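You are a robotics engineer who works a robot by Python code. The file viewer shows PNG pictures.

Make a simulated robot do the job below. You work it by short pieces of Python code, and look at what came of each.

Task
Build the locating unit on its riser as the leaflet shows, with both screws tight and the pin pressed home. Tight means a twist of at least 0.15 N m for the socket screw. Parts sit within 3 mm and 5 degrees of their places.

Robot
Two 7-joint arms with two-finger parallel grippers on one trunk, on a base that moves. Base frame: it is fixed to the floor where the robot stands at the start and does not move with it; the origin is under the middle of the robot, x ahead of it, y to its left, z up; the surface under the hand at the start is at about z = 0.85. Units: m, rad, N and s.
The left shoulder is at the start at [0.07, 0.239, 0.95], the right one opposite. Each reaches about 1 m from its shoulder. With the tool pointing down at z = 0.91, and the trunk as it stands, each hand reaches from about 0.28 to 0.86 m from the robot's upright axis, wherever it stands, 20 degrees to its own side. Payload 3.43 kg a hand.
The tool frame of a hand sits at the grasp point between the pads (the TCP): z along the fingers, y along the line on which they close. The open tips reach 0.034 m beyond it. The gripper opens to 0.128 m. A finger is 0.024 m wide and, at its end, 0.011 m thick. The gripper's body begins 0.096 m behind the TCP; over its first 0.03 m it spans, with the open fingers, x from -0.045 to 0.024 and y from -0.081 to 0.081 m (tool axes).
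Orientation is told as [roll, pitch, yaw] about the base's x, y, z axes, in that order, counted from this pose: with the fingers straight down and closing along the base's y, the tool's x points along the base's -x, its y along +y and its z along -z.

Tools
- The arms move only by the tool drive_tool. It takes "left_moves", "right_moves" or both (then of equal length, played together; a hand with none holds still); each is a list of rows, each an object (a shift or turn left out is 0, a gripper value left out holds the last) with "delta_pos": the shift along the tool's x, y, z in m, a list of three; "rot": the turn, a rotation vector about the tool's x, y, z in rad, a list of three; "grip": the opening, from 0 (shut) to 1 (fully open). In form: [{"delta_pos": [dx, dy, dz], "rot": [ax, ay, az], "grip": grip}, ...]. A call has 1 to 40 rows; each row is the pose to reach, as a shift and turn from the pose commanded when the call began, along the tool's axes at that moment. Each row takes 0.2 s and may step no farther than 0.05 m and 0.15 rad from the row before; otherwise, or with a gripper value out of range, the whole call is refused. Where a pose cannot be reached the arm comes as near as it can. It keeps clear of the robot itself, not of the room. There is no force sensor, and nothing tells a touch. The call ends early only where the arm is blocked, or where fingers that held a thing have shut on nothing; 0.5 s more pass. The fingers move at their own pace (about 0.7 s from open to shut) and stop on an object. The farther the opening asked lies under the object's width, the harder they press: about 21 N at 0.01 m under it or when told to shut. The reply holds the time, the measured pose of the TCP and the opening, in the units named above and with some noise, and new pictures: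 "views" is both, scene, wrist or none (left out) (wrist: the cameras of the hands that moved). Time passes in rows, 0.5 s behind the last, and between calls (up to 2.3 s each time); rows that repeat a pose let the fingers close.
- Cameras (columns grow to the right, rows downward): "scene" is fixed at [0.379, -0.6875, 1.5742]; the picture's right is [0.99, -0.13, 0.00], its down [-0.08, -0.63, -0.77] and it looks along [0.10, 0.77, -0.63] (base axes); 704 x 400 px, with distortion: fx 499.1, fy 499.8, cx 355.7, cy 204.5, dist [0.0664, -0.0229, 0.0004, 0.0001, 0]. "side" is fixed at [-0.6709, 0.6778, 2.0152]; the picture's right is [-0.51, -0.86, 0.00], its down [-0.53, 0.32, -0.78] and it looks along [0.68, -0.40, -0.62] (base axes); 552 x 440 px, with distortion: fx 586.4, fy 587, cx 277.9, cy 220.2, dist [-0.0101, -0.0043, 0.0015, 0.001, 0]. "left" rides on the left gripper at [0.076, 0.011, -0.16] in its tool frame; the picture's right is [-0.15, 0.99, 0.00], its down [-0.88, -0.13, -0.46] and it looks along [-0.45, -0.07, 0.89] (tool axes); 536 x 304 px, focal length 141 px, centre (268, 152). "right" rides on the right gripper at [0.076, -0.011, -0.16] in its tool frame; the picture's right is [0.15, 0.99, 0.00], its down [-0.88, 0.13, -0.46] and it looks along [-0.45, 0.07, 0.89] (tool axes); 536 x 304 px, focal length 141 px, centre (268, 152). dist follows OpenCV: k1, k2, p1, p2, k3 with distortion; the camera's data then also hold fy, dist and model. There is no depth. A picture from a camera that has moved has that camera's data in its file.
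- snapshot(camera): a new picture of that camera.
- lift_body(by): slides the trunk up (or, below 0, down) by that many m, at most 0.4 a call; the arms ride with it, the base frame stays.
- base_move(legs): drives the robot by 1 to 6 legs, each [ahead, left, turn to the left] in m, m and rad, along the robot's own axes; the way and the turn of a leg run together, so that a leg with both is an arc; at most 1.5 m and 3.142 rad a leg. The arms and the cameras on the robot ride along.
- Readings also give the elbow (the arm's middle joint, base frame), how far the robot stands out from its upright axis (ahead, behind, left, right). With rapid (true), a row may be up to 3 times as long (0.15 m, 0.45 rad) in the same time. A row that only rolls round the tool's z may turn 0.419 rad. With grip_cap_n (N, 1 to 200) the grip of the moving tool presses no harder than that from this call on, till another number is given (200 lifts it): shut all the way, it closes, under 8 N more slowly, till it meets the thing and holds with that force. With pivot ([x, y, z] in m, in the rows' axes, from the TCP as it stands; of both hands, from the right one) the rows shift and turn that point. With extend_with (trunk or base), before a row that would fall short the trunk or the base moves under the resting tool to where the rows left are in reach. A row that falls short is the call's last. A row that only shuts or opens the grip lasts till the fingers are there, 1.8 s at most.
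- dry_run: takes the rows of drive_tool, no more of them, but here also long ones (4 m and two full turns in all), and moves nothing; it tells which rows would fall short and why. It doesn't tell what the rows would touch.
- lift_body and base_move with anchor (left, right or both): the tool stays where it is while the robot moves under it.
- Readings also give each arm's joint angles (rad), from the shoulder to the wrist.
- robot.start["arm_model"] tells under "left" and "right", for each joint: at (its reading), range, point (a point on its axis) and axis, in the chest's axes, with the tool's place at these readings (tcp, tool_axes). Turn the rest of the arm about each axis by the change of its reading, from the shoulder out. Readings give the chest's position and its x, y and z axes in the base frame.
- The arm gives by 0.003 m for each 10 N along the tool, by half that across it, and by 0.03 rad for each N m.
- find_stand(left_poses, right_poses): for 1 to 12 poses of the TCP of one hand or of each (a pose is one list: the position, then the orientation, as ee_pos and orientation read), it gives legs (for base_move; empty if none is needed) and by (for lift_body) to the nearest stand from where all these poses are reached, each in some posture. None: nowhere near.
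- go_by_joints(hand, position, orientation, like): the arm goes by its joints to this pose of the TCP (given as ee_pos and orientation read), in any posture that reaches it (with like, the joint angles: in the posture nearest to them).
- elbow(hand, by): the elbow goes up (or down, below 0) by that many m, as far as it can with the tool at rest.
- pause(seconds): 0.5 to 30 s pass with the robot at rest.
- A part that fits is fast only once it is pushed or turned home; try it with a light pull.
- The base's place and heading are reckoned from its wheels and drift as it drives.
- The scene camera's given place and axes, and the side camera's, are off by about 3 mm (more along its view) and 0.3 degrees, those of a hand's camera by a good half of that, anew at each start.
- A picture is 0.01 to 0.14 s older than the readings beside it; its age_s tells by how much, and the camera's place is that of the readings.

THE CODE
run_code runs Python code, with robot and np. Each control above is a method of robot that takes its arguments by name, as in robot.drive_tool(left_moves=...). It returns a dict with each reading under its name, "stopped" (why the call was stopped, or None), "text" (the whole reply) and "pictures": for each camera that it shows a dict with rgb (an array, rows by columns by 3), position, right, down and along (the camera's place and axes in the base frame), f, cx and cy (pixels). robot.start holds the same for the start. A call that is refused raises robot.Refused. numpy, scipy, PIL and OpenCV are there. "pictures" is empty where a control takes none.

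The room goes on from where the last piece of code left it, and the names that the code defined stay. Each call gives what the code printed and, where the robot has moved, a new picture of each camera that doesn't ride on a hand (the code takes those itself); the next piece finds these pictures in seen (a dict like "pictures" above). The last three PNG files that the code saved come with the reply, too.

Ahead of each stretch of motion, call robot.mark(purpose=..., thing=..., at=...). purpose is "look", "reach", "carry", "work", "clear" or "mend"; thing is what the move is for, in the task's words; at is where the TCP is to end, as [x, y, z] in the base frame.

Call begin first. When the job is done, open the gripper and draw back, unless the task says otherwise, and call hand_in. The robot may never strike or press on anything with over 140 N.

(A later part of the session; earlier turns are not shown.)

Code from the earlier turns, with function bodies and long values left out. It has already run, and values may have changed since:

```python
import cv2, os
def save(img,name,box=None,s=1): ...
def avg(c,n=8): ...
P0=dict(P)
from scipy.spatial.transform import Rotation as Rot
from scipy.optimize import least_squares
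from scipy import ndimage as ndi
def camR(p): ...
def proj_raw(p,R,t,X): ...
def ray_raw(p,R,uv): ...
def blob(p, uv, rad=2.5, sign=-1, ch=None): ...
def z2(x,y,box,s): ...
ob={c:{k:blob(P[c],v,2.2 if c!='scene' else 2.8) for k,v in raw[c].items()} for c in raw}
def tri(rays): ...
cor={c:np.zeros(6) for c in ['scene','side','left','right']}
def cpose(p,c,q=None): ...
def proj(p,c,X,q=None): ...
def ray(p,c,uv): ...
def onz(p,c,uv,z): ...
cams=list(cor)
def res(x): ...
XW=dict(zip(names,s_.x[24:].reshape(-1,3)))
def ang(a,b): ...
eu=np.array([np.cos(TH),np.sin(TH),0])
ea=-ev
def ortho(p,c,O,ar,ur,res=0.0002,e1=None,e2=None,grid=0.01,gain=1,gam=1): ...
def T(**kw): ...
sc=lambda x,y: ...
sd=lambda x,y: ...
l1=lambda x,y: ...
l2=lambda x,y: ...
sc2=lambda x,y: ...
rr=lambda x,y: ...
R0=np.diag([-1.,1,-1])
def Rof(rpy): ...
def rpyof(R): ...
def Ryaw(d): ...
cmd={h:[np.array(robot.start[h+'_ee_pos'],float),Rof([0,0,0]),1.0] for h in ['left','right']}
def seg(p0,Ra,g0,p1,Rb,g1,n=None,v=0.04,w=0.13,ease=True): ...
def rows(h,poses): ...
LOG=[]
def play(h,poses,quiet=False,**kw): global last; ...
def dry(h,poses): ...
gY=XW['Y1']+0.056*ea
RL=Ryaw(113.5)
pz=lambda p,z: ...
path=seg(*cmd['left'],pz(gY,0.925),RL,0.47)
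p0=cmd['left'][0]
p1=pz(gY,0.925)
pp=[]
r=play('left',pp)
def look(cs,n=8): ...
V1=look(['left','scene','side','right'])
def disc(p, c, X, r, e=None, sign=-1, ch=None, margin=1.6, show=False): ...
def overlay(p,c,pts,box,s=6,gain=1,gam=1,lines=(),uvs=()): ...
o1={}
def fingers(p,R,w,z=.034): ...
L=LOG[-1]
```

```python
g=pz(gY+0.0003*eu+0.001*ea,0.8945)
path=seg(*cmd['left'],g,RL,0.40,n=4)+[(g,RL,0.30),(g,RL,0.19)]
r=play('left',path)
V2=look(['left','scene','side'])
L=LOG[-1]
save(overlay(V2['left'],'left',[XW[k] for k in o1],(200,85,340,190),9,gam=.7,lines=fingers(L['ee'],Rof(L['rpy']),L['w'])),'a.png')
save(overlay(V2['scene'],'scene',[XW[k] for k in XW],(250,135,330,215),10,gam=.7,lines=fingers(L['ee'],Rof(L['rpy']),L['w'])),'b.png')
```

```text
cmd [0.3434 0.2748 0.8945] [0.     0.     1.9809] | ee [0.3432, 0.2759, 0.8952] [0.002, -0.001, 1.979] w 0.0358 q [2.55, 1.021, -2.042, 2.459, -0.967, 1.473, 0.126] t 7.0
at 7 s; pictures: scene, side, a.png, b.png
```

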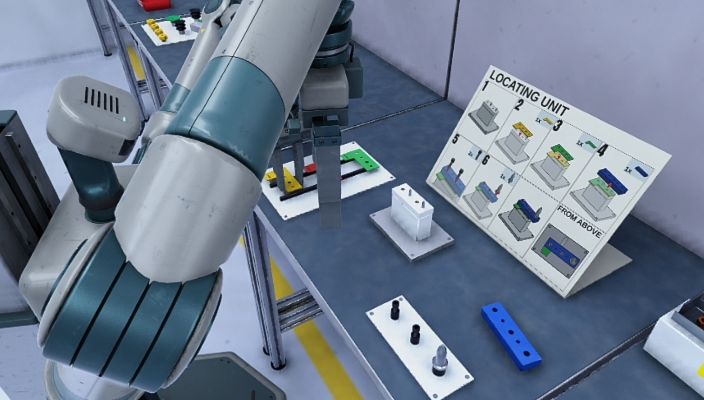

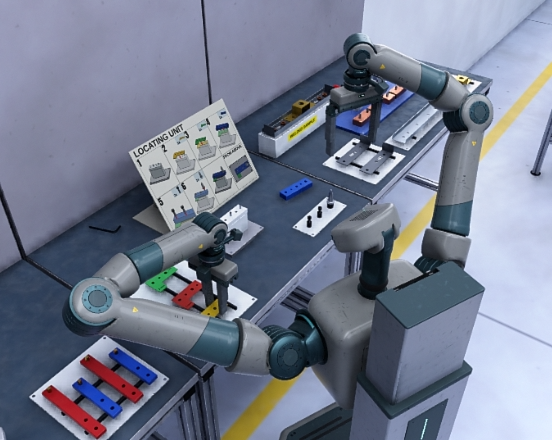

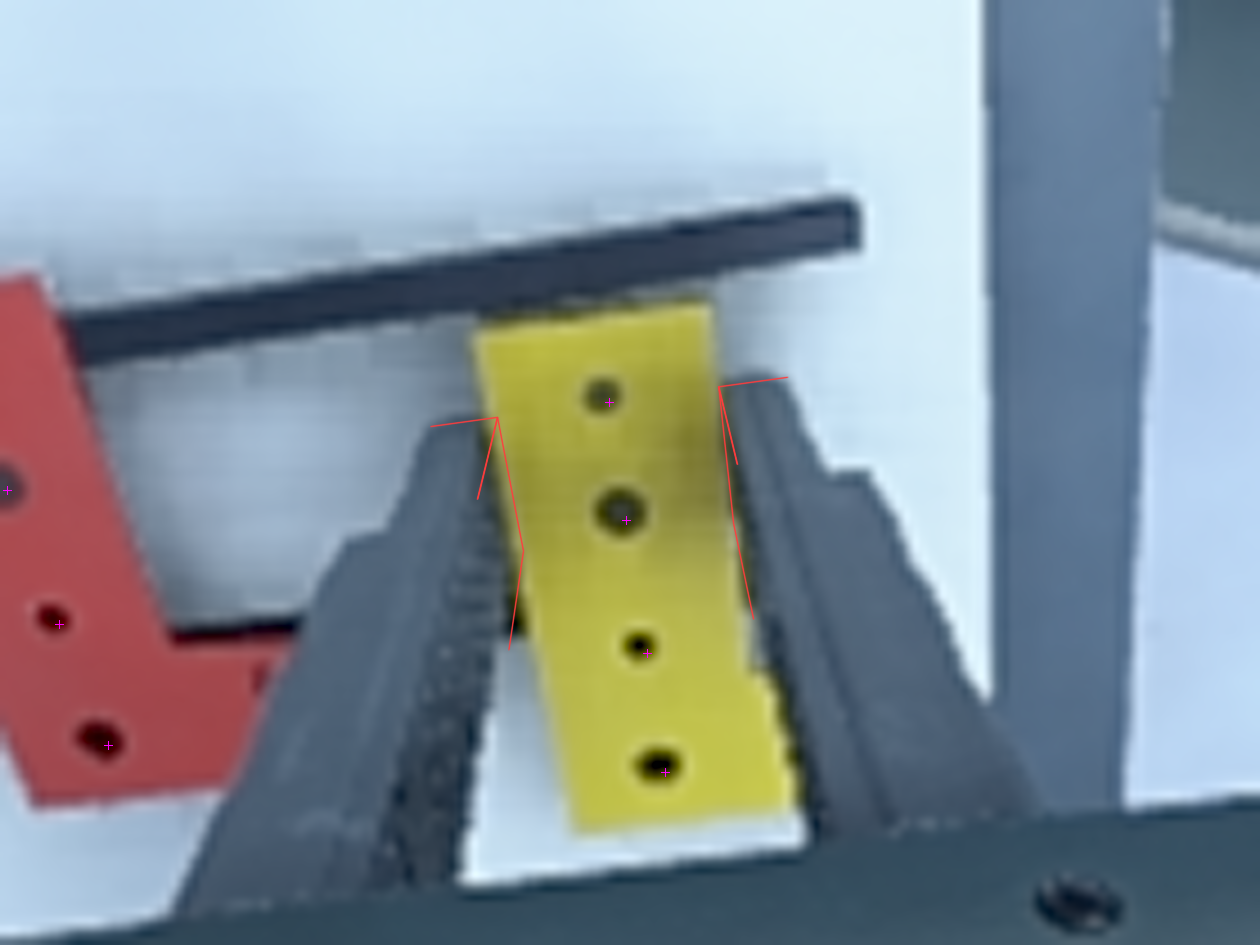

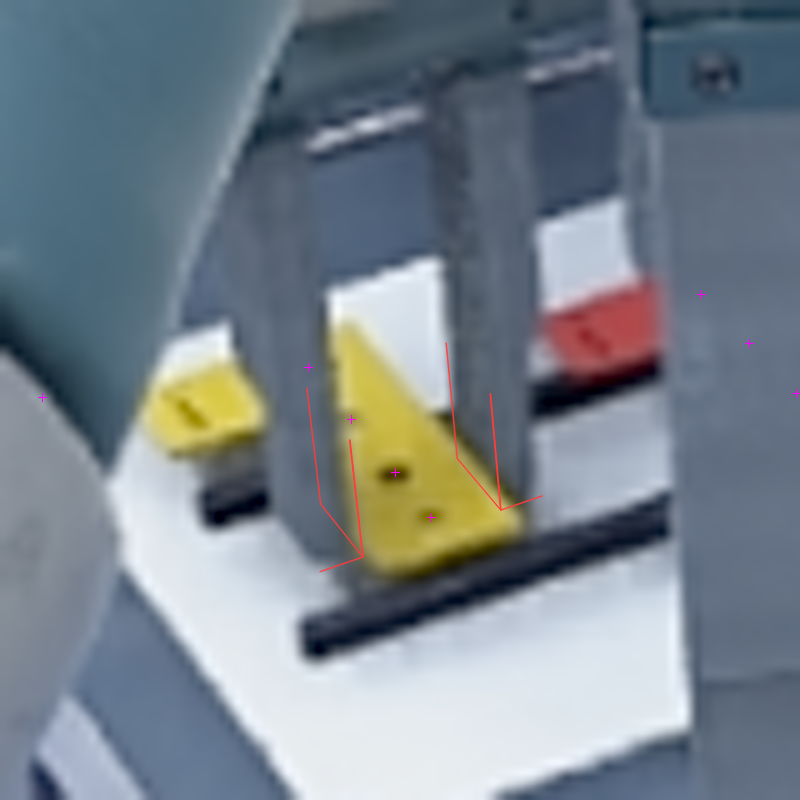

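```python
from scipy.interpolate import PchipInterpolator
def flow(h,pts,R1=None,g1=None,v=0.035,w=0.12,rw=(0,1),gw=(0,1),n=None):
    # smooth path through waypoints (corners rounded), eased at both ends
    p0,Ra,g0=cmd[h]; R1=Ra if R1 is None else R1; g1=g0 if g1 is None else g1
    W=np.array([p0]+list(pts)); d=np.r_[0,np.cumsum(np.linalg.norm(np.diff(W,axis=0),axis=1))]
    f=PchipInterpolator(d,W,axis=0); ss=np.linspace(0,d[-1],400); Q=f(ss)
    al=np.r_[0,np.cumsum(np.linalg.norm(np.diff(Q,axis=0),axis=1))]
    rv=Rot.from_matrix(Ra.T@R1).as_rotvec()
    if n is None: n=int(max(2,np.ceil(1.35*al[-1]/v),np.ceil(1.35*np.linalg.norm(rv)/(rw[1]-rw[0])/w)))
    out=[]
    for i in range(1,n+1):
        t=i/n; t=0.3*t+0.7*(3*t*t-2*t**3)
        q=f(np.interp(t*al[-1],al,ss))
        tr=np.clip((t-rw[0])/(rw[1]-rw[0]),0,1); tg=np.clip((t-gw[0])/(gw[1]-gw[0]),0,1)
        out.append((q,Ra@Rot.from_rotvec(rv*tr).as_matrix(),g0+(g1-g0)*tg))
    return out
H1=XW['h1']
g=cmd['left'][0].copy()
robot.mark(purpose='carry',thing='yellow shim',at=pz(H1+.057*ea,0.976).tolist())
via=pz(H1-.025*ea-.032*eu,1.003)
r=play('left',flow('left',[pz(g,.925),pz(g+(via-g)*.45,.995),via],v=.04))
V3=look(['left','scene','side']); L=LOG[-1]
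save(overlay(V3['left'],'left',[XW[k] for k in XW],(100,0,400,200),5,gam=.9),'a.png')
save(overlay(V3['scene'],'scene',[],(330,120,470,270),7,gam=.9,lines=fingers(L['ee'],Rof(L['rpy']),L['w'])),'b.png')
```

```text
STOPPED clock: 9.4
left_ee_pos: [0.5177, 0.1512, 1.0036]
left_orientation: [0.004, -0.003, 1.981]
left_grip_width: 0.0239
left_joint angles: [2.429, 0.539, -1.977, 1.772, -0.855, 1.541, -0.096]
left_elbow: [0.3294, 0.4336, 1.2296]
right_ee_pos: [0.4034, -0.1802, 1.2214]
right_orientation: [0.0, 0.004, -0.002]
right_grip_width: 0.1283
right_joint angles: [2.681, 0.539, -1.758, 1.494, -0.618, 2.012, -2.054]
right_elbow: [0.246, -0.4327, 1.2915]
left joints allow a turn about the tool's z of: [3.142, -3.491]
trunk travel left (down, up): [-0.43, 0.51]
robot x, y, heading: [-0.0029, -0.0002, 0.001]
stands out: [0.587, 0.299, 0.515, 0.512]
chest position: [0.0042, 0.0007, 0.9493]
chest axes: [[1.0, 0.0001, -0.003], [-0.0001, 1.0, -0.0001], [0.003, 0.0001, 1.0]]
stopped in row 10 (left hand): the held thing left the tool; the commanded pose is now the measured one
cmd [0.5396 0.1357 1.003 ] [0.     0.     1.9809] | ee [0.5177, 0.1512, 1.0036] [0.004, -0.003, 1.981] w 0.0239 q [2.429, 0.539, -1.977, 1.772, -0.855, 1.541, -0.096] t 9.4
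at 9 s; pictures: scene, side, a.png, b.png
```

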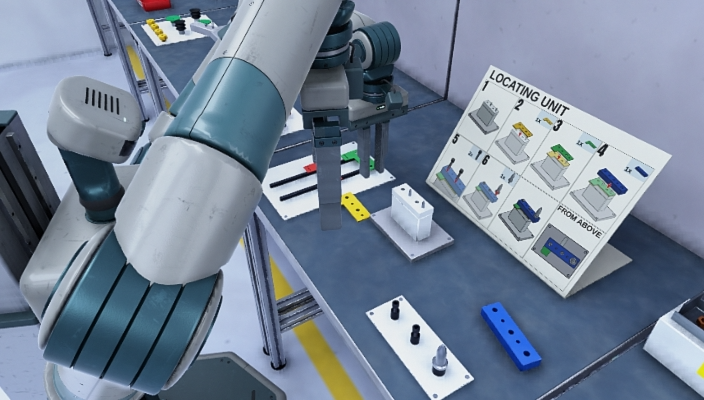

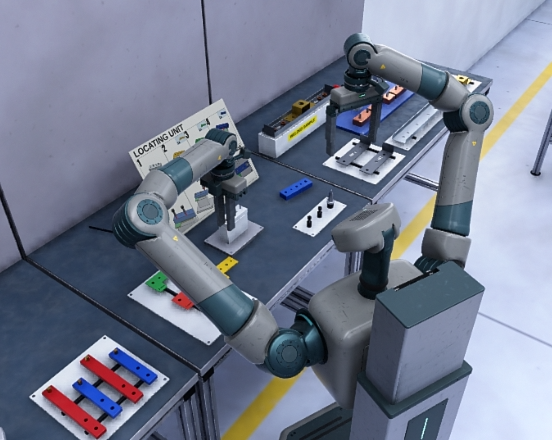

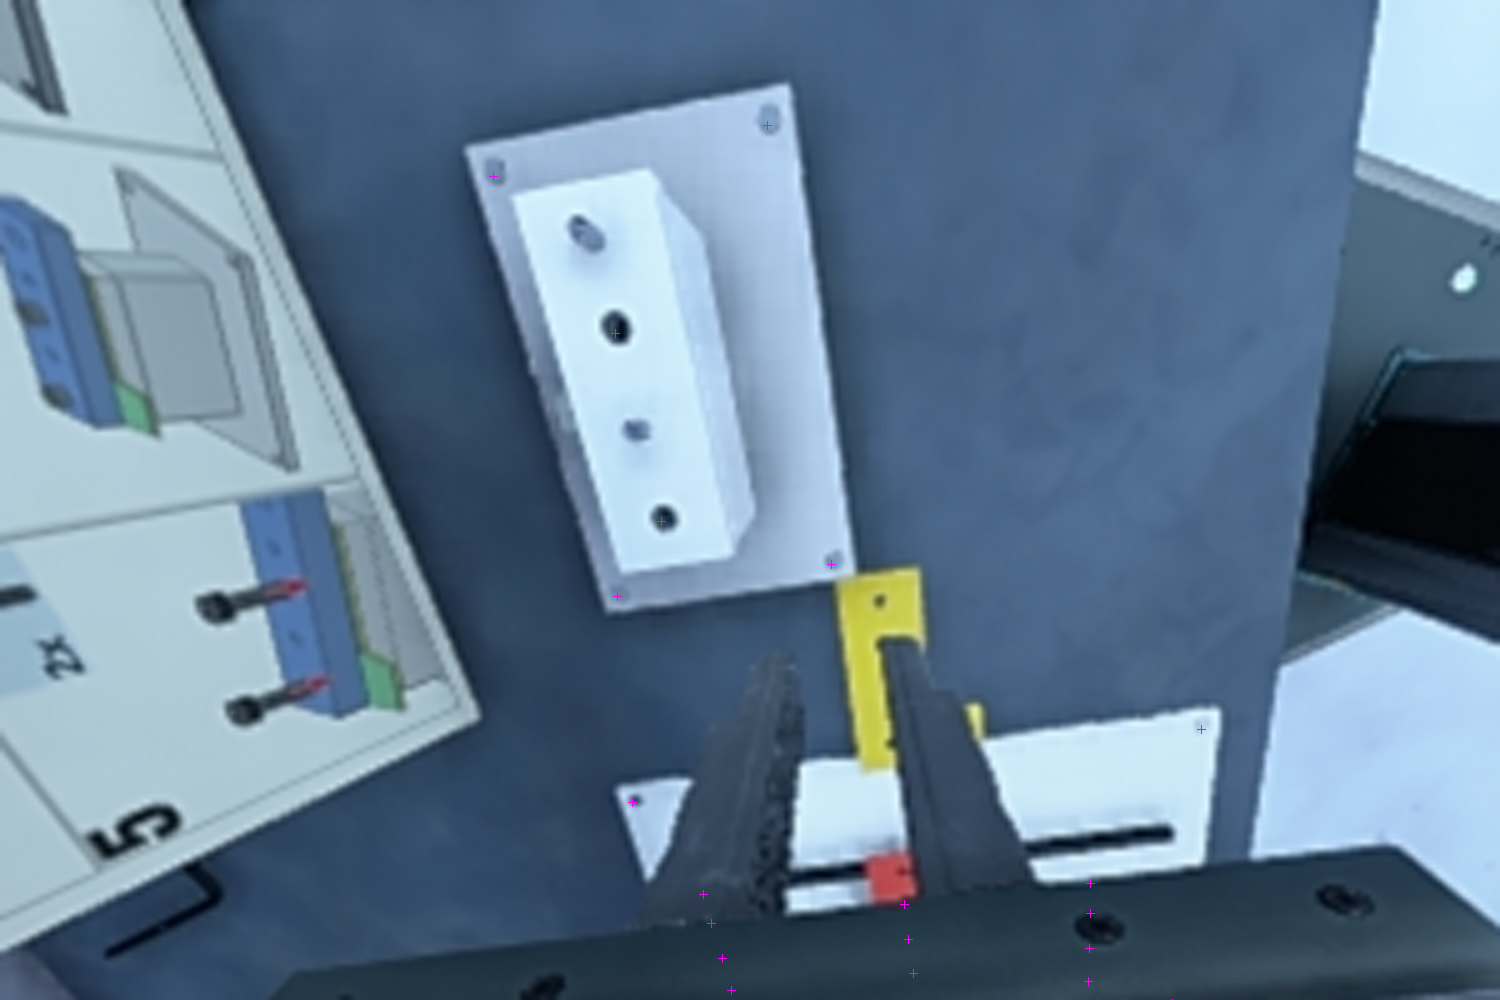

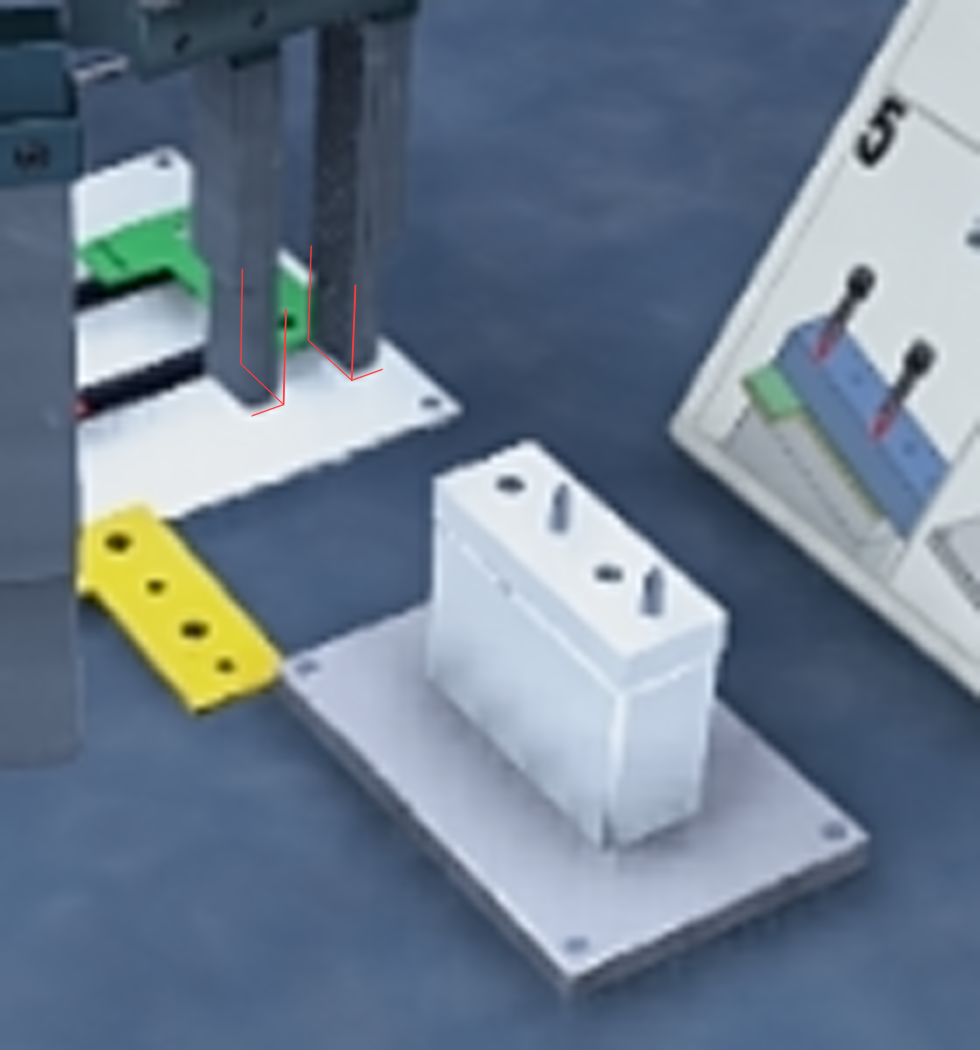

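```python
cmd['left']=[np.array(last['left_ee_pos']),Rof(last['left_orientation']),0.19]; LOG[-1]['cmd']=list(cmd['left'])
V3=look(['left','scene','side','right'],20)
save(overlay(V3['scene'],'scene',[],(345,115,400,190),16,gam=.6),'a.png')
save(overlay(V3['left'],'left',[],(220,105,315,190),14,gam=.6),'b.png')
save(np.hstack([overlay(V3['right'],'right',[],(320,100,480,210),6,gam=.7),overlay(V3['side'],'side',[],(200,190,270,300),6,gam=.7)]),'c.png')
```

```text
at 9 s; pictures: a.png, b.png, c.png
```

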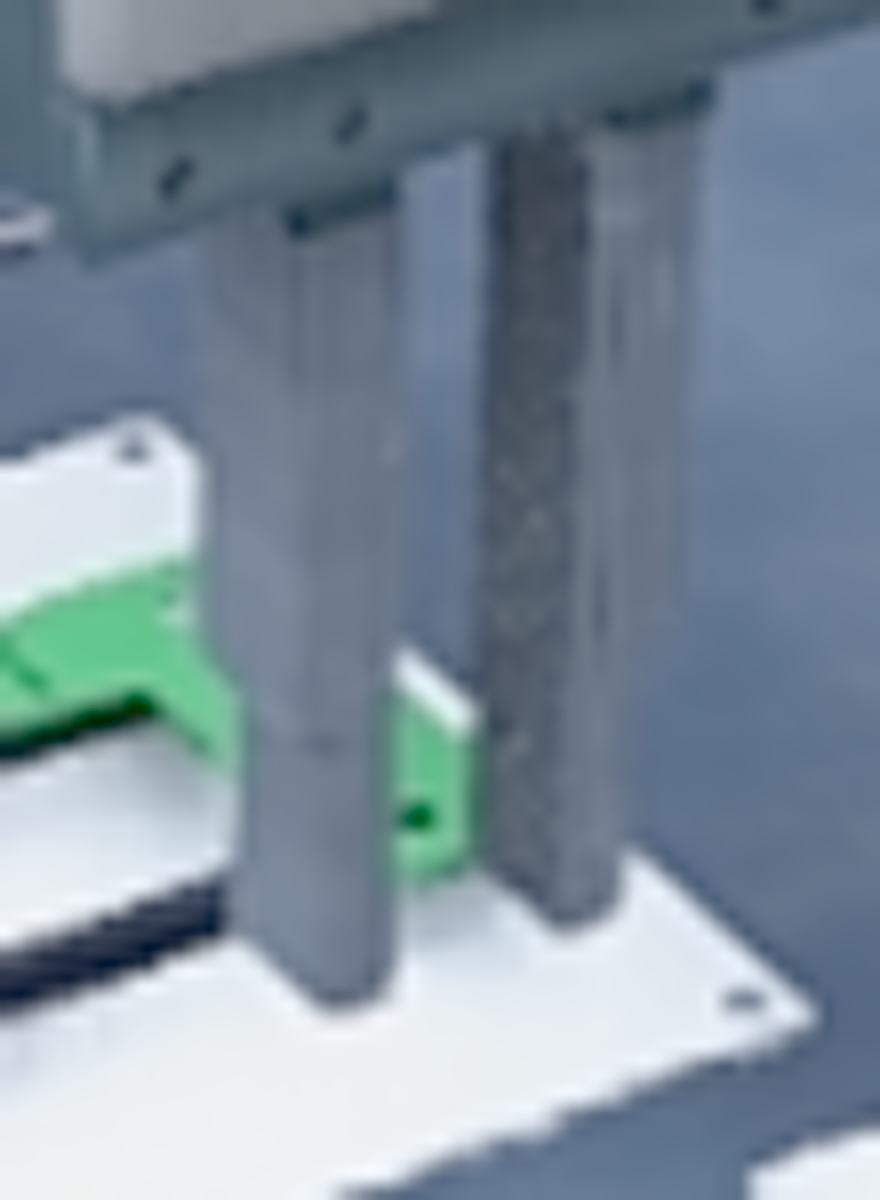

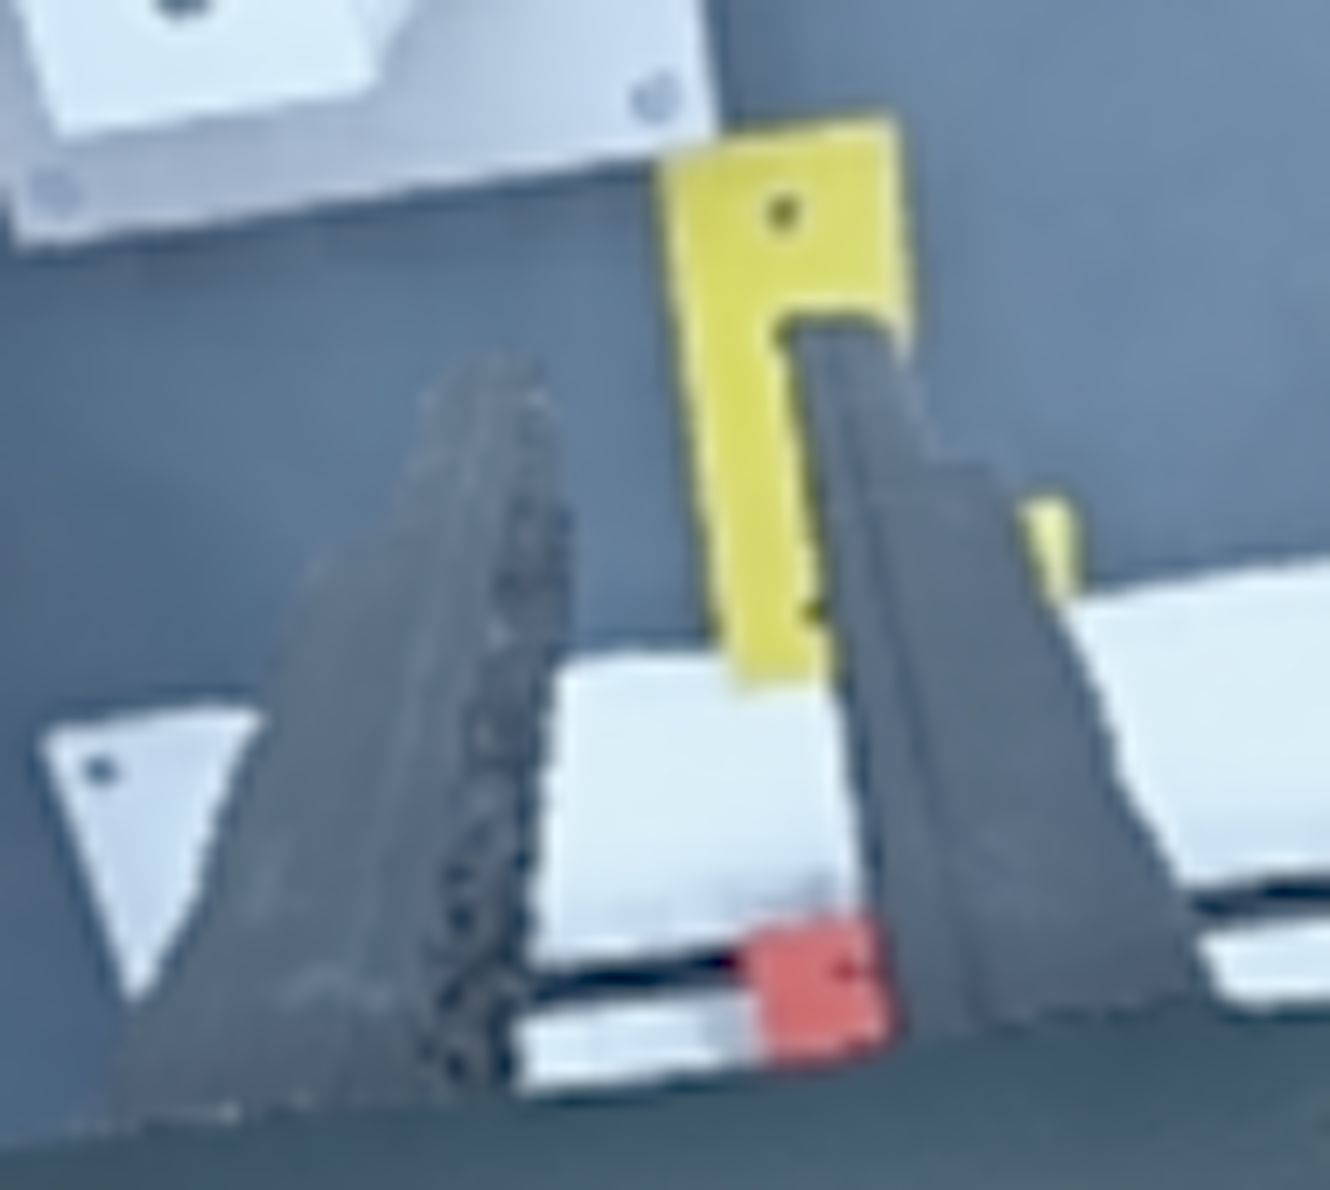

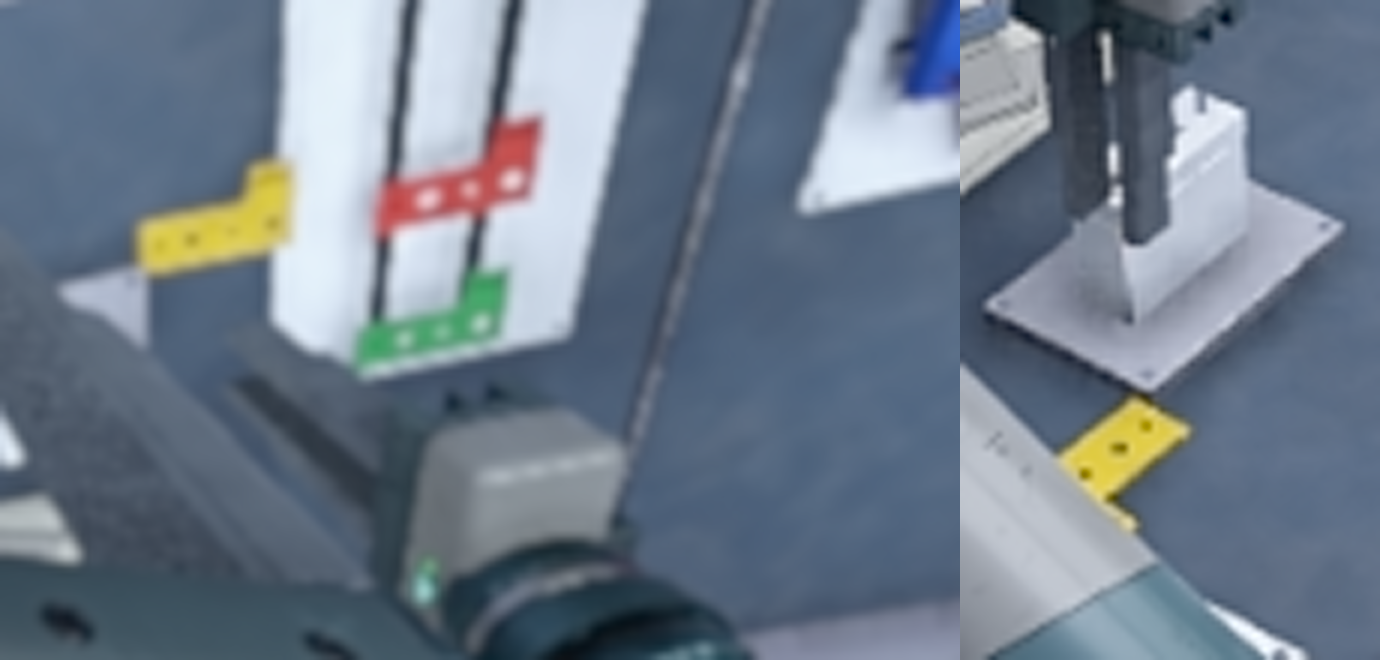

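```python
def camintool(ee,rpy,cp,cR):
    R=Rof(rpy); return R.T@(cp-ee),Rot.from_matrix(R.T@cR).as_euler('ZXZ')
for h in ['left','right']: print(h,camintool(np.array(robot.start[h+'_ee_pos']),robot.start[h+'_orientation'],P0[h]['position'],camR(P0[h])))
print('right',camintool(np.array(last['right_ee_pos']),last['right_orientation'],V3['right']['position'],camR(V3['right'])))
print('right',camintool(np.array([0.4039, -0.1797, 1.2212]),last['right_orientation'],V1['right']['position'],camR(V1['right'])))
for L in LOG: print(camintool(L['ee'],L['rpy'],L['cp'],L['cR']))
# rigid bodies: name -> pose [x,y,z,yaw,pitch,roll], local points (a,u,z)
HP=[0,.025,.05,.07]
def bR(q): return Rot.from_euler('ZYX',[q[3],q[4],q[5]]).as_matrix()
a0=np.radians(-66.5)
BOD={'G':np.r_[XW['G1'],a0,0,0],'R':np.r_[XW['R1'],a0,0,0],'Y':np.r_[XW['Y1'],a0,0,0],'B':np.r_[XW['B1'],np.radians(-77.8),0,0],'H':np.r_[XW['h1'],a0,0,0]}
TILT={k:1e-4 for k in BOD}
LOC={str(i+1):np.array([a,0,0]) for i,a in enumerate(HP)}; LOC['5']=np.array([.094,0,0])
FREE={k:XW[k].copy() for k in XW if k[:2] in('rb','sp','tr')}
def pt(k,BOD_=None,FREE_=None):
    BOD_=BOD if BOD_ is None else BOD_; FREE_=FREE if FREE_ is None else FREE_
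    if k in FREE_: return FREE_[k]
    q=BOD_[k[:-1]]; return q[:3]+bR(q)@LOC[k[-1]]
ren=lambda o:{ {'h1':'H1','h2':'H3'}.get(k,k):v for k,v in o.items()}
VIEWS=[dict(c=c,p=P0[c],o=ren(ob[c]),n=np.zeros(6)) for c in cams]
del VIEWS[0]['o']['G2']
VIEWS.append(dict(c='left',p=V1['left'],o=o1,n=np.zeros(6)))
CH={'Y':[1,0,0],'R':[1,0,0],'G':[0,1,0],'B':[0,0,1]}
def auto(p,c,keys,shift=(0,0),verbose=True):
    o={}
    for k in keys:
        X=pt(k); rad=.0033 if k in FREE else {'1':.0043,'2':.003,'3':.0043,'4':.003,'5':.005}[k[-1]]
        if k[0]=='H': rad=.0037
        uv,rf=disc(p,c,X,rad,e=proj(p,c,X)[0]+shift,ch=CH.get(k[0])); o[k]=uv
        if verbose: print(k,np.round(uv-proj(p,c,X)[0],2),round(rf*2000,1),end='; ')
    if verbose: print()
    return o
VIEWS.append(dict(c='left',p=V2['left'],o=auto(V2['left'],'left',['G1','G2','G3','R1','R2','R3','R4','tr_br'],(-.6,-.5)),n=np.zeros(6)))
BOD['Yb']=np.r_[onz(V3['scene'],'scene',z2(118,542,(330,120),7),.857),a0,0.04,0]; TILT['Yb']=.05
VIEWS.append(dict(c='left',p=V3['left'],o=auto(V3['left'],'left',['H1','H3','rb_fl','rb_fr','rb_bl','rb_br','tr_br','Yb4'],(.4,-.8)),n=np.zeros(6)))
VIEWS.append(dict(c='scene',p=V3['scene'],o=auto(V3['scene'],'scene',['Yb1','Yb2','Yb3','Yb4','tr_bl']),n=np.zeros(6)))
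VIEWS.append(dict(c='side',p=V3['side'],o=auto(V3['side'],'side',['Yb2','Yb3','Yb4']),n=np.zeros(6)))
VIEWS.append(dict(c='side',p=V1['side'],o=auto(V1['side'],'side',['Y2','Y3','R3','R4','G4','tr_fr','tr_br']),n=np.zeros(6)))
MOUNT={'left':np.array([.076,.011,-.16]),'right':np.array([.076,-.011,-.16])}
def vpose(v,q=None,n=None):
    n=v['n'] if n is None else n
    R,t=cpose(v['p'],v['c'],q); return Rot.from_rotvec(n[:3]).as_matrix()@R,t+n[3:]
def fixed(v):
    # picture with the view's own pose correction folded in
    p=dict(v['p']); R=Rot.from_rotvec(v['n'][:3]).as_matrix()@camR(p)
    p['right'],p['down'],p['along']=R.T; p['position']=p['position']+v['n'][3:]; return p
def BA(show=True):
    bk=list(BOD);fk=list(FREE);hv=[v for v in VIEWS if v['c'] in('left','right')]
    x0=np.r_[np.concatenate([cor[c] for c in cams]),np.concatenate([BOD[k] for k in bk]),np.concatenate([FREE[k] for k in fk]),np.concatenate([v['n'] for v in hv])]
    def un(x):
        i=24;j=i+6*len(bk);l=j+3*len(fk)
        return dict(zip(cams,x[:24].reshape(-1,6))),dict(zip(bk,x[i:j].reshape(-1,6))),dict(zip(fk,x[j:l].reshape(-1,3))),{id(v):n for v,n in zip(hv,x[l:].reshape(-1,6))}
    allk=set().union(*[set(v['o']) for v in VIEWS])
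    for v in VIEWS: v['R0']=camR(v['p']); v['uv']=np.array(list(v['o'].values()))
    rod=lambda r:cv2.Rodrigues(np.ascontiguousarray(r))[0]
    def f(x,rep=False):
        C,B,F,N=un(x);r=[]
        RB={k:rod(np.array([0,0,q[3]]))@rod(np.array([0,q[4],0]))@rod(np.array([q[5],0,0])) for k,q in B.items()}
        PT={k:(F[k] if k in F else B[k[:-1]][:3]+RB[k[:-1]]@LOC[k[-1]]) for k in allk}
        RC={c:rod(C[c][:3]) for c in cams}
        for v in VIEWS:
            R=v['R0']@RC[v['c']];t=v['p']['position']+v['R0']@C[v['c']][3:]
            if id(v) in N:
                n=N[id(v)];R=rod(n[:3])@R;t=t+n[3:];r+=[n[:3]/.0018,n[3:]/.0006]
            e=proj_raw(v['p'],R,t,np.array([PT[k] for k in v['o']]))-.5-v['uv']; r.append(e.ravel()/.13)
            if rep: print(v['c'],'rms %.2f'%np.sqrt((e**2).mean()),{k:np.round(d,1).tolist() for k,d in zip(v['o'],e) if np.abs(d).max()>.35},np.round(N.get(id(v),np.zeros(0))*1000,1))
        for i,c in enumerate(cams):
            s=1 if i<2 else .6; r+=[C[c][:3]/(.004*s),C[c][3:]/(np.array([.0025,.0025,.005])*s)]
        for k in bk: r.append(B[k][4:]/np.array([TILT[k],1e-4]))
        for g in ['rb','sp','tr']:
            z=np.array([F[k][2] for k in fk if k.startswith(g)]); r.append((z-z.mean())/.0001)
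            r.append((F[g+'_fl']+F[g+'_br']-F[g+'_fr']-F[g+'_bl'])[:2]/.0001)
        return np.concatenate(r)
    s=least_squares(f,x0,loss='soft_l1',f_scale=2,x_scale=.001,max_nfev=25)
    C,B,F,N=un(s.x);cor.update(C);BOD.update(B);FREE.update(F)
    for v in hv: v['n']=N[id(v)]
    if show:
        f(s.x,True)
        for c in cams: print(c,cor[c])
        for k in bk: print(k,BOD[k][:3],np.degrees(BOD[k][3:5]))
        print({k:round(FREE[k][2],4) for k in fk if k.endswith('fl')})
BA()
```

```text
left (array([ 0.075 ,  0.0109, -0.16  ]), array([-1.4232,  0.4731, -3.1389]))
right (array([ 0.0766, -0.011 , -0.1583]), array([-1.7195,  0.4764, -3.1413]))
right (array([ 0.0767, -0.0117, -0.1598]), array([-1.7188,  0.4756,  3.1403]))
right (array([ 0.0771, -0.0113, -0.1581]), array([-1.7172,  0.4746,  3.1383]))
(array([ 0.0738,  0.0103, -0.1596]), array([-1.4191,  0.4728,  3.1386]))
(array([ 0.0767,  0.0107, -0.1596]), array([-1.4227,  0.474 ,  3.1403]))
(array([ 0.0749,  0.0133, -0.1596]), array([-1.4227,  0.4739,  3.1405]))
G1 [-0.77 -0.51] 8.6; G2 [-0.7  -0.58] 5.6; G3 [-0.76 -0.57] 7.9; R1 [-0.94 -0.61] 7.8; R2 [-0.89 -0.54] 5.2; R3 [-0.91 -0.5 ] 8.1; R4 [-1.04 -0.58] 5.5; tr_br [-0.61 -0.36] 7.2; 
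H1 [ 0.64 -0.7 ] 7.5; H3 [ 0.6  -0.78] 7.7; rb_fl [ 0.39 -0.78] 7.8; rb_fr [ 0.36 -1.28] 8.2; rb_bl [ 0.59 -0.83] 7.8; rb_br [ 0.4  -0.93] 7.8; tr_br [ 0.67 -0.42] 6.4; Yb4 [ 1.02 -1.01] 5.7; 
Yb1 [0.01 0.08] 8.4; Yb2 [-0.01  0.3 ] 5.6; Yb3 [-0.15  0.18] 8.3; Yb4 [-0.3   0.09] 5.4; tr_bl [ 0.04 -0.08] 5.5; 
Yb2 [ 0.14 -0.16] 6.4; Yb3 [0.47 0.01] 7.6; Yb4 [ 0.51 -0.16] 6.4; 
Y2 [0.1  0.03] 6.2; Y3 [0.13 0.09] 8.2; R3 [-0.15 -0.03] 8.5; R4 [ 5.12 -2.87] 3.0; G4 [-0.12 -0.08] 5.2; tr_fr [-0.39  0.26] 7.3; tr_br [-2.82 -1.54] 9.9; 
scene rms 0.10 {'Y3': [-0.4, -0.1]} []
side rms 0.13 {} []
left rms 0.09 {} [ 0.2 -1.1  1.4  0.2 -0.1 -0.1]
right rms 0.12 {} [-0.2 -0.3 -0.2 -0.1 -0.  -0.1]
left rms 0.07 {} [-0.7  0.3  0.2 -0.  -0.4  0.3]
left rms 0.05 {} [-0.4  0.8  1.4 -0.8  0.   0. ]
left rms 0.07 {} [ 2.2 -1.4 -1.7  0.8  0.4 -0.1]
scene rms 0.07 {} []
side rms 0.10 {} []
side rms 1.79 {'R4': [-5.2, 2.8], 'tr_br': [2.7, 1.6]} []
scene [ 0.001  -0.0028  0.0026 -0.0016 -0.0011 -0.0028]
side [-0.0011 -0.0016  0.0012 -0.0028  0.0015 -0.0016]
left [-0.0042  0.001  -0.0022 -0.0006  0.0014 -0.0001]
right [-0.0005 -0.0005  0.0001 -0.0002 -0.0007  0.002 ]
G [0.5159 0.3875 0.8657] [-66.3961  -0.    ]
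R [0.4186 0.3487 0.8648] [-66.4182  -0.0001]
Y [0.3209 0.3269 0.8663] [-66.6714   0.0001]
B [ 0.6921 -0.1519  0.8696] [-77.7036  -0.0001]
H [0.5796 0.1254 0.9395] [-66.6911   0.    ]
Yb [0.471  0.2182 0.8556] [-67.338    1.8748]
{'rb_fl': np.float64(0.8614), 'sp_fl': np.float64(0.8538), 'tr_fl': np.float64(0.8538)}
at 9 s; pictures: none, as the robot has not moved
```

```python
del VIEWS[-1]['o']['R4'],VIEWS[-1]['o']['tr_br']
BA(False)
RM={'left':Rot.from_euler('ZXZ',[-1.4225,0.4745,np.pi]).as_matrix(),'right':Rot.from_euler('ZXZ',[-(np.pi-1.4225),0.4745,np.pi]).as_matrix()}
def toolpose(p,h):
    R=camR(p)@RM[h].T; return p['position']-R@MOUNT[h],R
def samp(g,uv): return ndi.map_coordinates(g,[uv[...,1],uv[...,0]],order=3,mode='nearest')
def edge(p,c,A,B,D,rng=.005,ch=None,pol=0,n=25,prof=False):
    # offset along D (m) of the strongest edge near the segment A-B
    g=p['rgb'].mean(2) if ch is None else p['rgb']@np.array(ch,float)
    o=np.linspace(-rng,rng,201);t=np.linspace(0,1,n)
    X=A+(B-A)*t[None,:,None]+o[:,None,None]*D
    I=samp(g,proj(p,c,X.reshape(-1,3)).reshape(len(o),n,2)).mean(1)
    if prof: return o,I
    d=np.gradient(I); d=np.abs(d) if pol==0 else np.clip(d*pol,0,None)
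    i=d.argmax();lo=hi=i
    while lo>0 and d[lo-1]>.3*d[i]:lo-=1
    while hi<len(o)-1 and d[hi+1]>.3*d[i]:hi+=1
    w=d[lo:hi+1]-.3*d[i]; return (o[lo:hi+1]*w).sum()/w.sum()
p3=fixed(VIEWS[6]); tp,tR=toolpose(p3,'left'); print(tp,rpyof(tR))
for i in (4,5): 
    a_,b_=toolpose(fixed(VIEWS[i]),'left'); print(a_,rpyof(b_))
w=.0239;F=lambda x,y,z:tp+tR@np.array([x,y,z]);X_,Y_,Z_=tR.T
S=V3['scene']
print('scene front outer bottom edge dz',edge(S,'scene',F(-.008,w/2+.011,.034),F(.008,w/2+.011,.034),Z_,.008))
print('scene front x-face bottom edge dz',edge(S,'scene',F(.012,w/2+.003,.034),F(.012,w/2+.008,.034),Z_,.008))
print('scene back inner bottom edge dz',edge(S,'scene',F(-.008,-w/2,.034),F(.008,-w/2,.034),Z_,.008))
print('scene back x-face bottom edge dz',edge(S,'scene',F(.012,-w/2-.003,.034),F(.012,-w/2-.008,.034),Z_,.008))
for z in (.01,.016,.02,.024,.027,.03):
    print(z,'front inner vert dy %.4f'%edge(S,'scene',F(.012,w/2,z-.001),F(.012,w/2,z+.001),Y_,.004,ch=[0,1,0]),'front outer vert dy %.4f'%edge(S,'scene',F(-.012,w/2+.011,z-.001),F(-.012,w/2+.011,z+.001),Y_,.004,ch=[0,1,0]),'back inner vert %.4f'%edge(S,'scene',F(-.012,-w/2,z-.001),F(-.012,-w/2,z+.001),Y_,.004,ch=[0,1,0]))
print('hand front tip dz',edge(p3,'left',F(.012,w/2+.004,.034),F(.012,w/2+.009,.034),Z_,.012))
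save(overlay(V3['scene'],'scene',[],(350,140,395,190),20,gam=.6,lines=fingers(tp,tR,w)),'a.png')
save(overlay(p3,'left',[],(235,115,295,170),18,gam=.6,lines=fingers(tp,tR,w)),'b.png')
save(overlay(V3['side'],'side',[],(205,205,250,245),20,gam=.6,lines=fingers(tp,tR,w)),'c.png')
print(BOD)
```

```text
[0.5164 0.1519 1.0032] [ 0.0016 -0.0035  1.9808]
[0.3419 0.2766 0.9249] [-0.0015 -0.0007  1.9794]
[0.3427 0.2753 0.8947] [ 0.0025 -0.0006  1.9814]
scene front outer bottom edge dz -0.0012673741586151197
scene front x-face bottom edge dz 0.00010475386510753073
scene back inner bottom edge dz -0.0013536097438337554
scene back x-face bottom edge dz 0.0003289398942457502
0.01 front inner vert dy -0.0000 front outer vert dy -0.0022 back inner vert -0.0012
0.016 front inner vert dy -0.0004 front outer vert dy -0.0022 back inner vert -0.0028
0.02 front inner vert dy -0.0005 front outer vert dy -0.0012 back inner vert -0.0024
0.024 front inner vert dy -0.0008 front outer vert dy -0.0004 back inner vert -0.0023
0.027 front inner vert dy -0.0008 front outer vert dy -0.0005 back inner vert 0.0025
0.03 front inner vert dy -0.0006 front outer vert dy -0.0006 back inner vert -0.0025
hand front tip dz 0.0001391350583592216
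{'G': array([ 0.516 ,  0.3875,  0.8656, -1.1594, -0.    , -0.    ]), 'R': array([ 0.4187,  0.3488,  0.8644, -1.1591, -0.    , -0.    ]), 'Y': array([ 0.321 ,  0.3269,  0.8662, -1.1639,  0.    , -0.    ]), 'B': array([ 0.6921, -0.1521,  0.8697, -1.3563, -0.    ,  0.    ]), 'H': array([ 0.5796,  0.1253,  0.9395, -1.1641,  0.    ,  0.    ]), 'Yb': array([ 0.471 ,  0.2181,  0.8556, -1.1753,  0.0326,  0.    ])}
at 9 s; pictures: a.png, b.png, c.png
```

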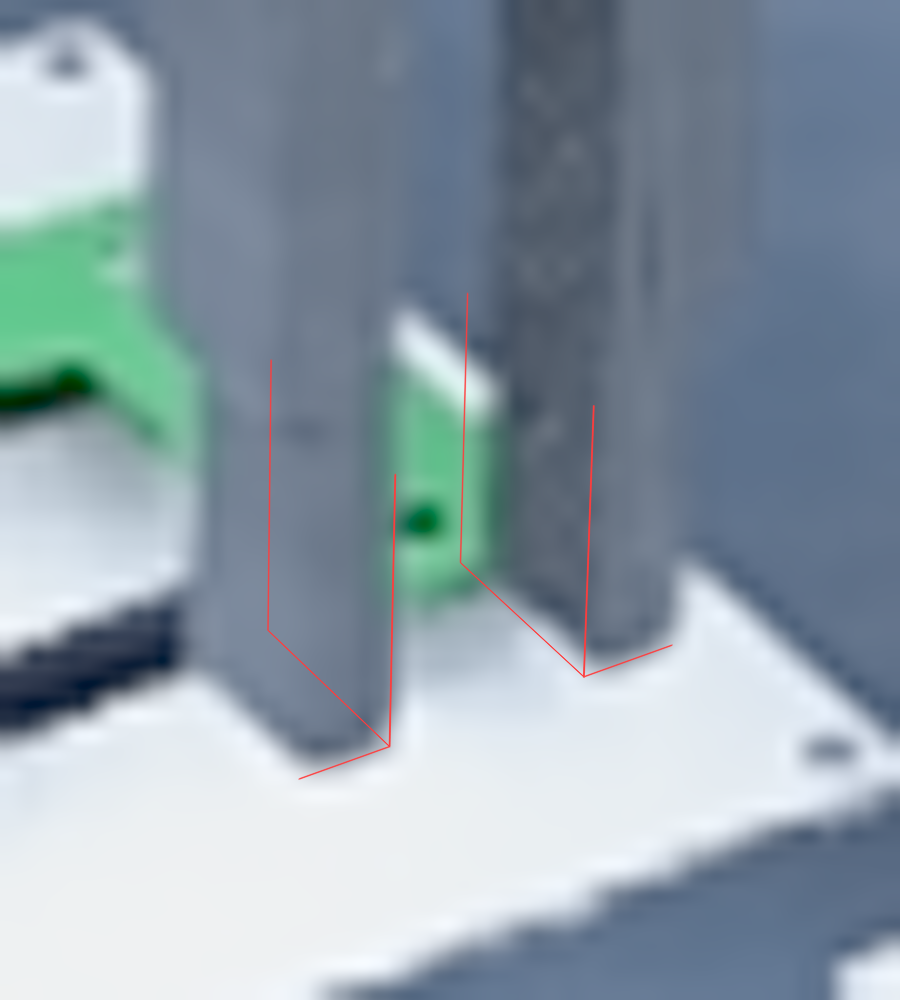

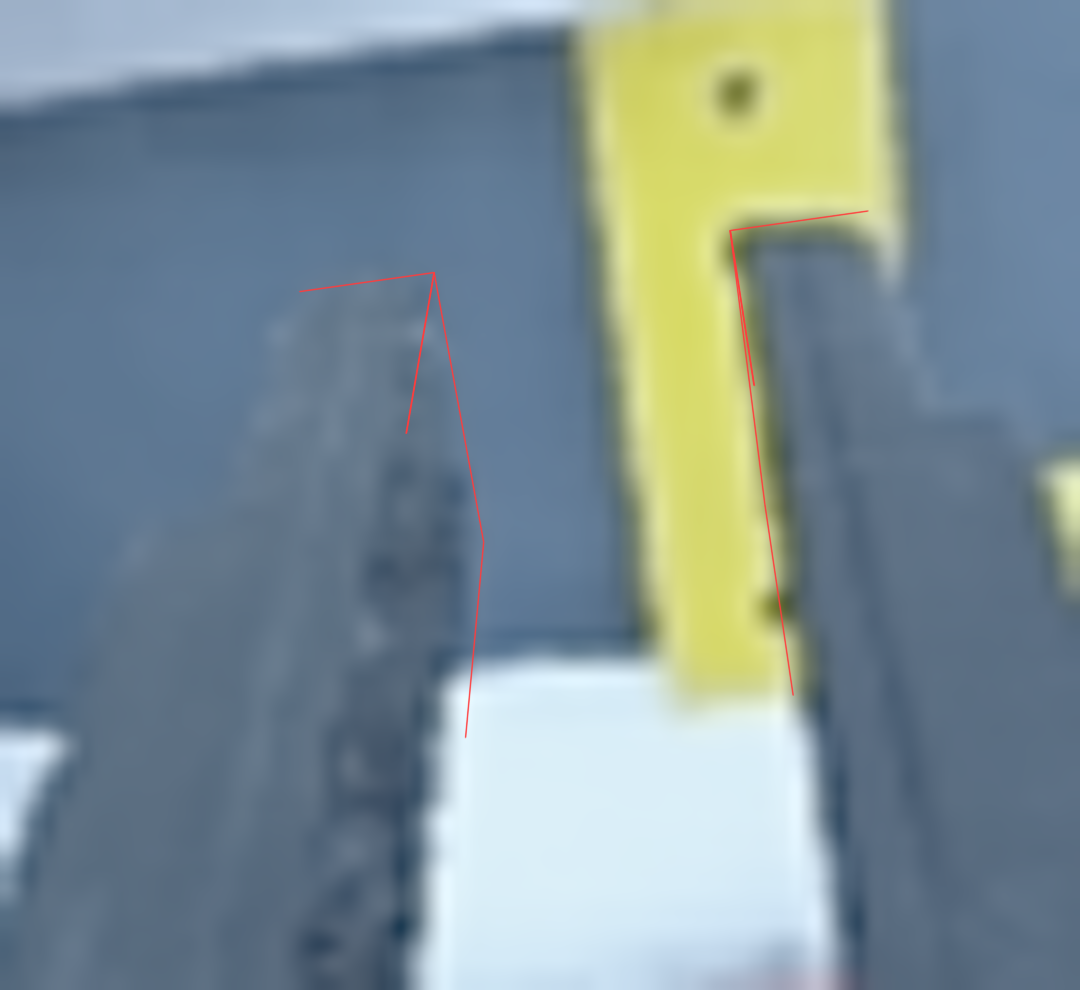

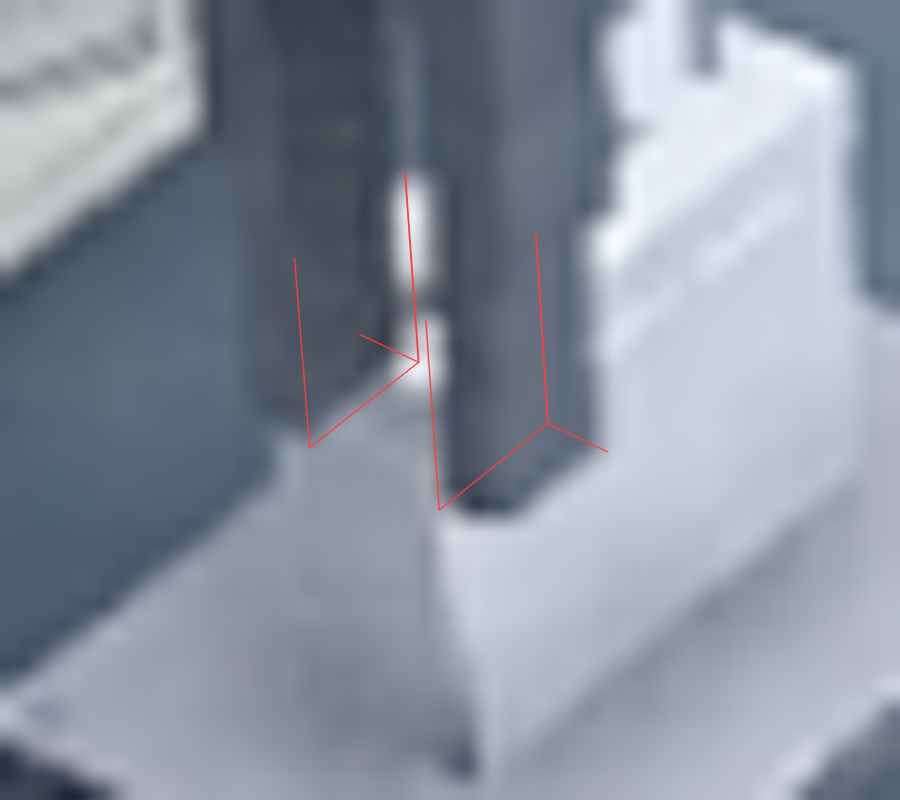

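```python
cmd['left']=[np.array([0.5169,0.1516,1.0034]),Rof([0.0026,-0.0033,1.981]),0.19]
def Ryb(q): return Rof([0,0,q[3]+np.pi])
qb=BOD['Yb']; gb=qb[:3]+bR(qb)@np.array([.030,0,0]); Rb=Ryb(qb)
robot.mark(purpose='mend',thing='yellow shim',at=pz(gb,0.884).tolist())
r=play('left',flow('left',[pz(gb+(cmd['left'][0]-gb)*.15,.94),pz(gb,.9)],Rb,0.42,v=.035,gw=(0,.6)))
V4=look(['left','scene','side','right']); L=LOG[-1]
print(toolpose(V4['left'],'left')[0],rpyof(toolpose(V4['left'],'left')[1]))
save(overlay(V4['left'],'left',[pt(k) for k in ['Yb1','Yb2','Yb3','Yb4','rb_fl','rb_bl','tr_br','tr_fr']],(100,0,420,200),4,gam=.8),'a.png')
```

```text
cmd [0.4826 0.1905 0.9   ] [0.     0.     1.9663] | ee [0.4814, 0.1912, 0.8994] [0.002, -0.005, 1.963] w 0.0542 q [2.367, 0.682, -2.058, 2.07, -1.011, 1.368, -0.002] t 10.9
[0.4812 0.1915 0.8982] [ 0.0027 -0.0036  1.9656]
at 11 s; pictures: scene, side, a.png
```

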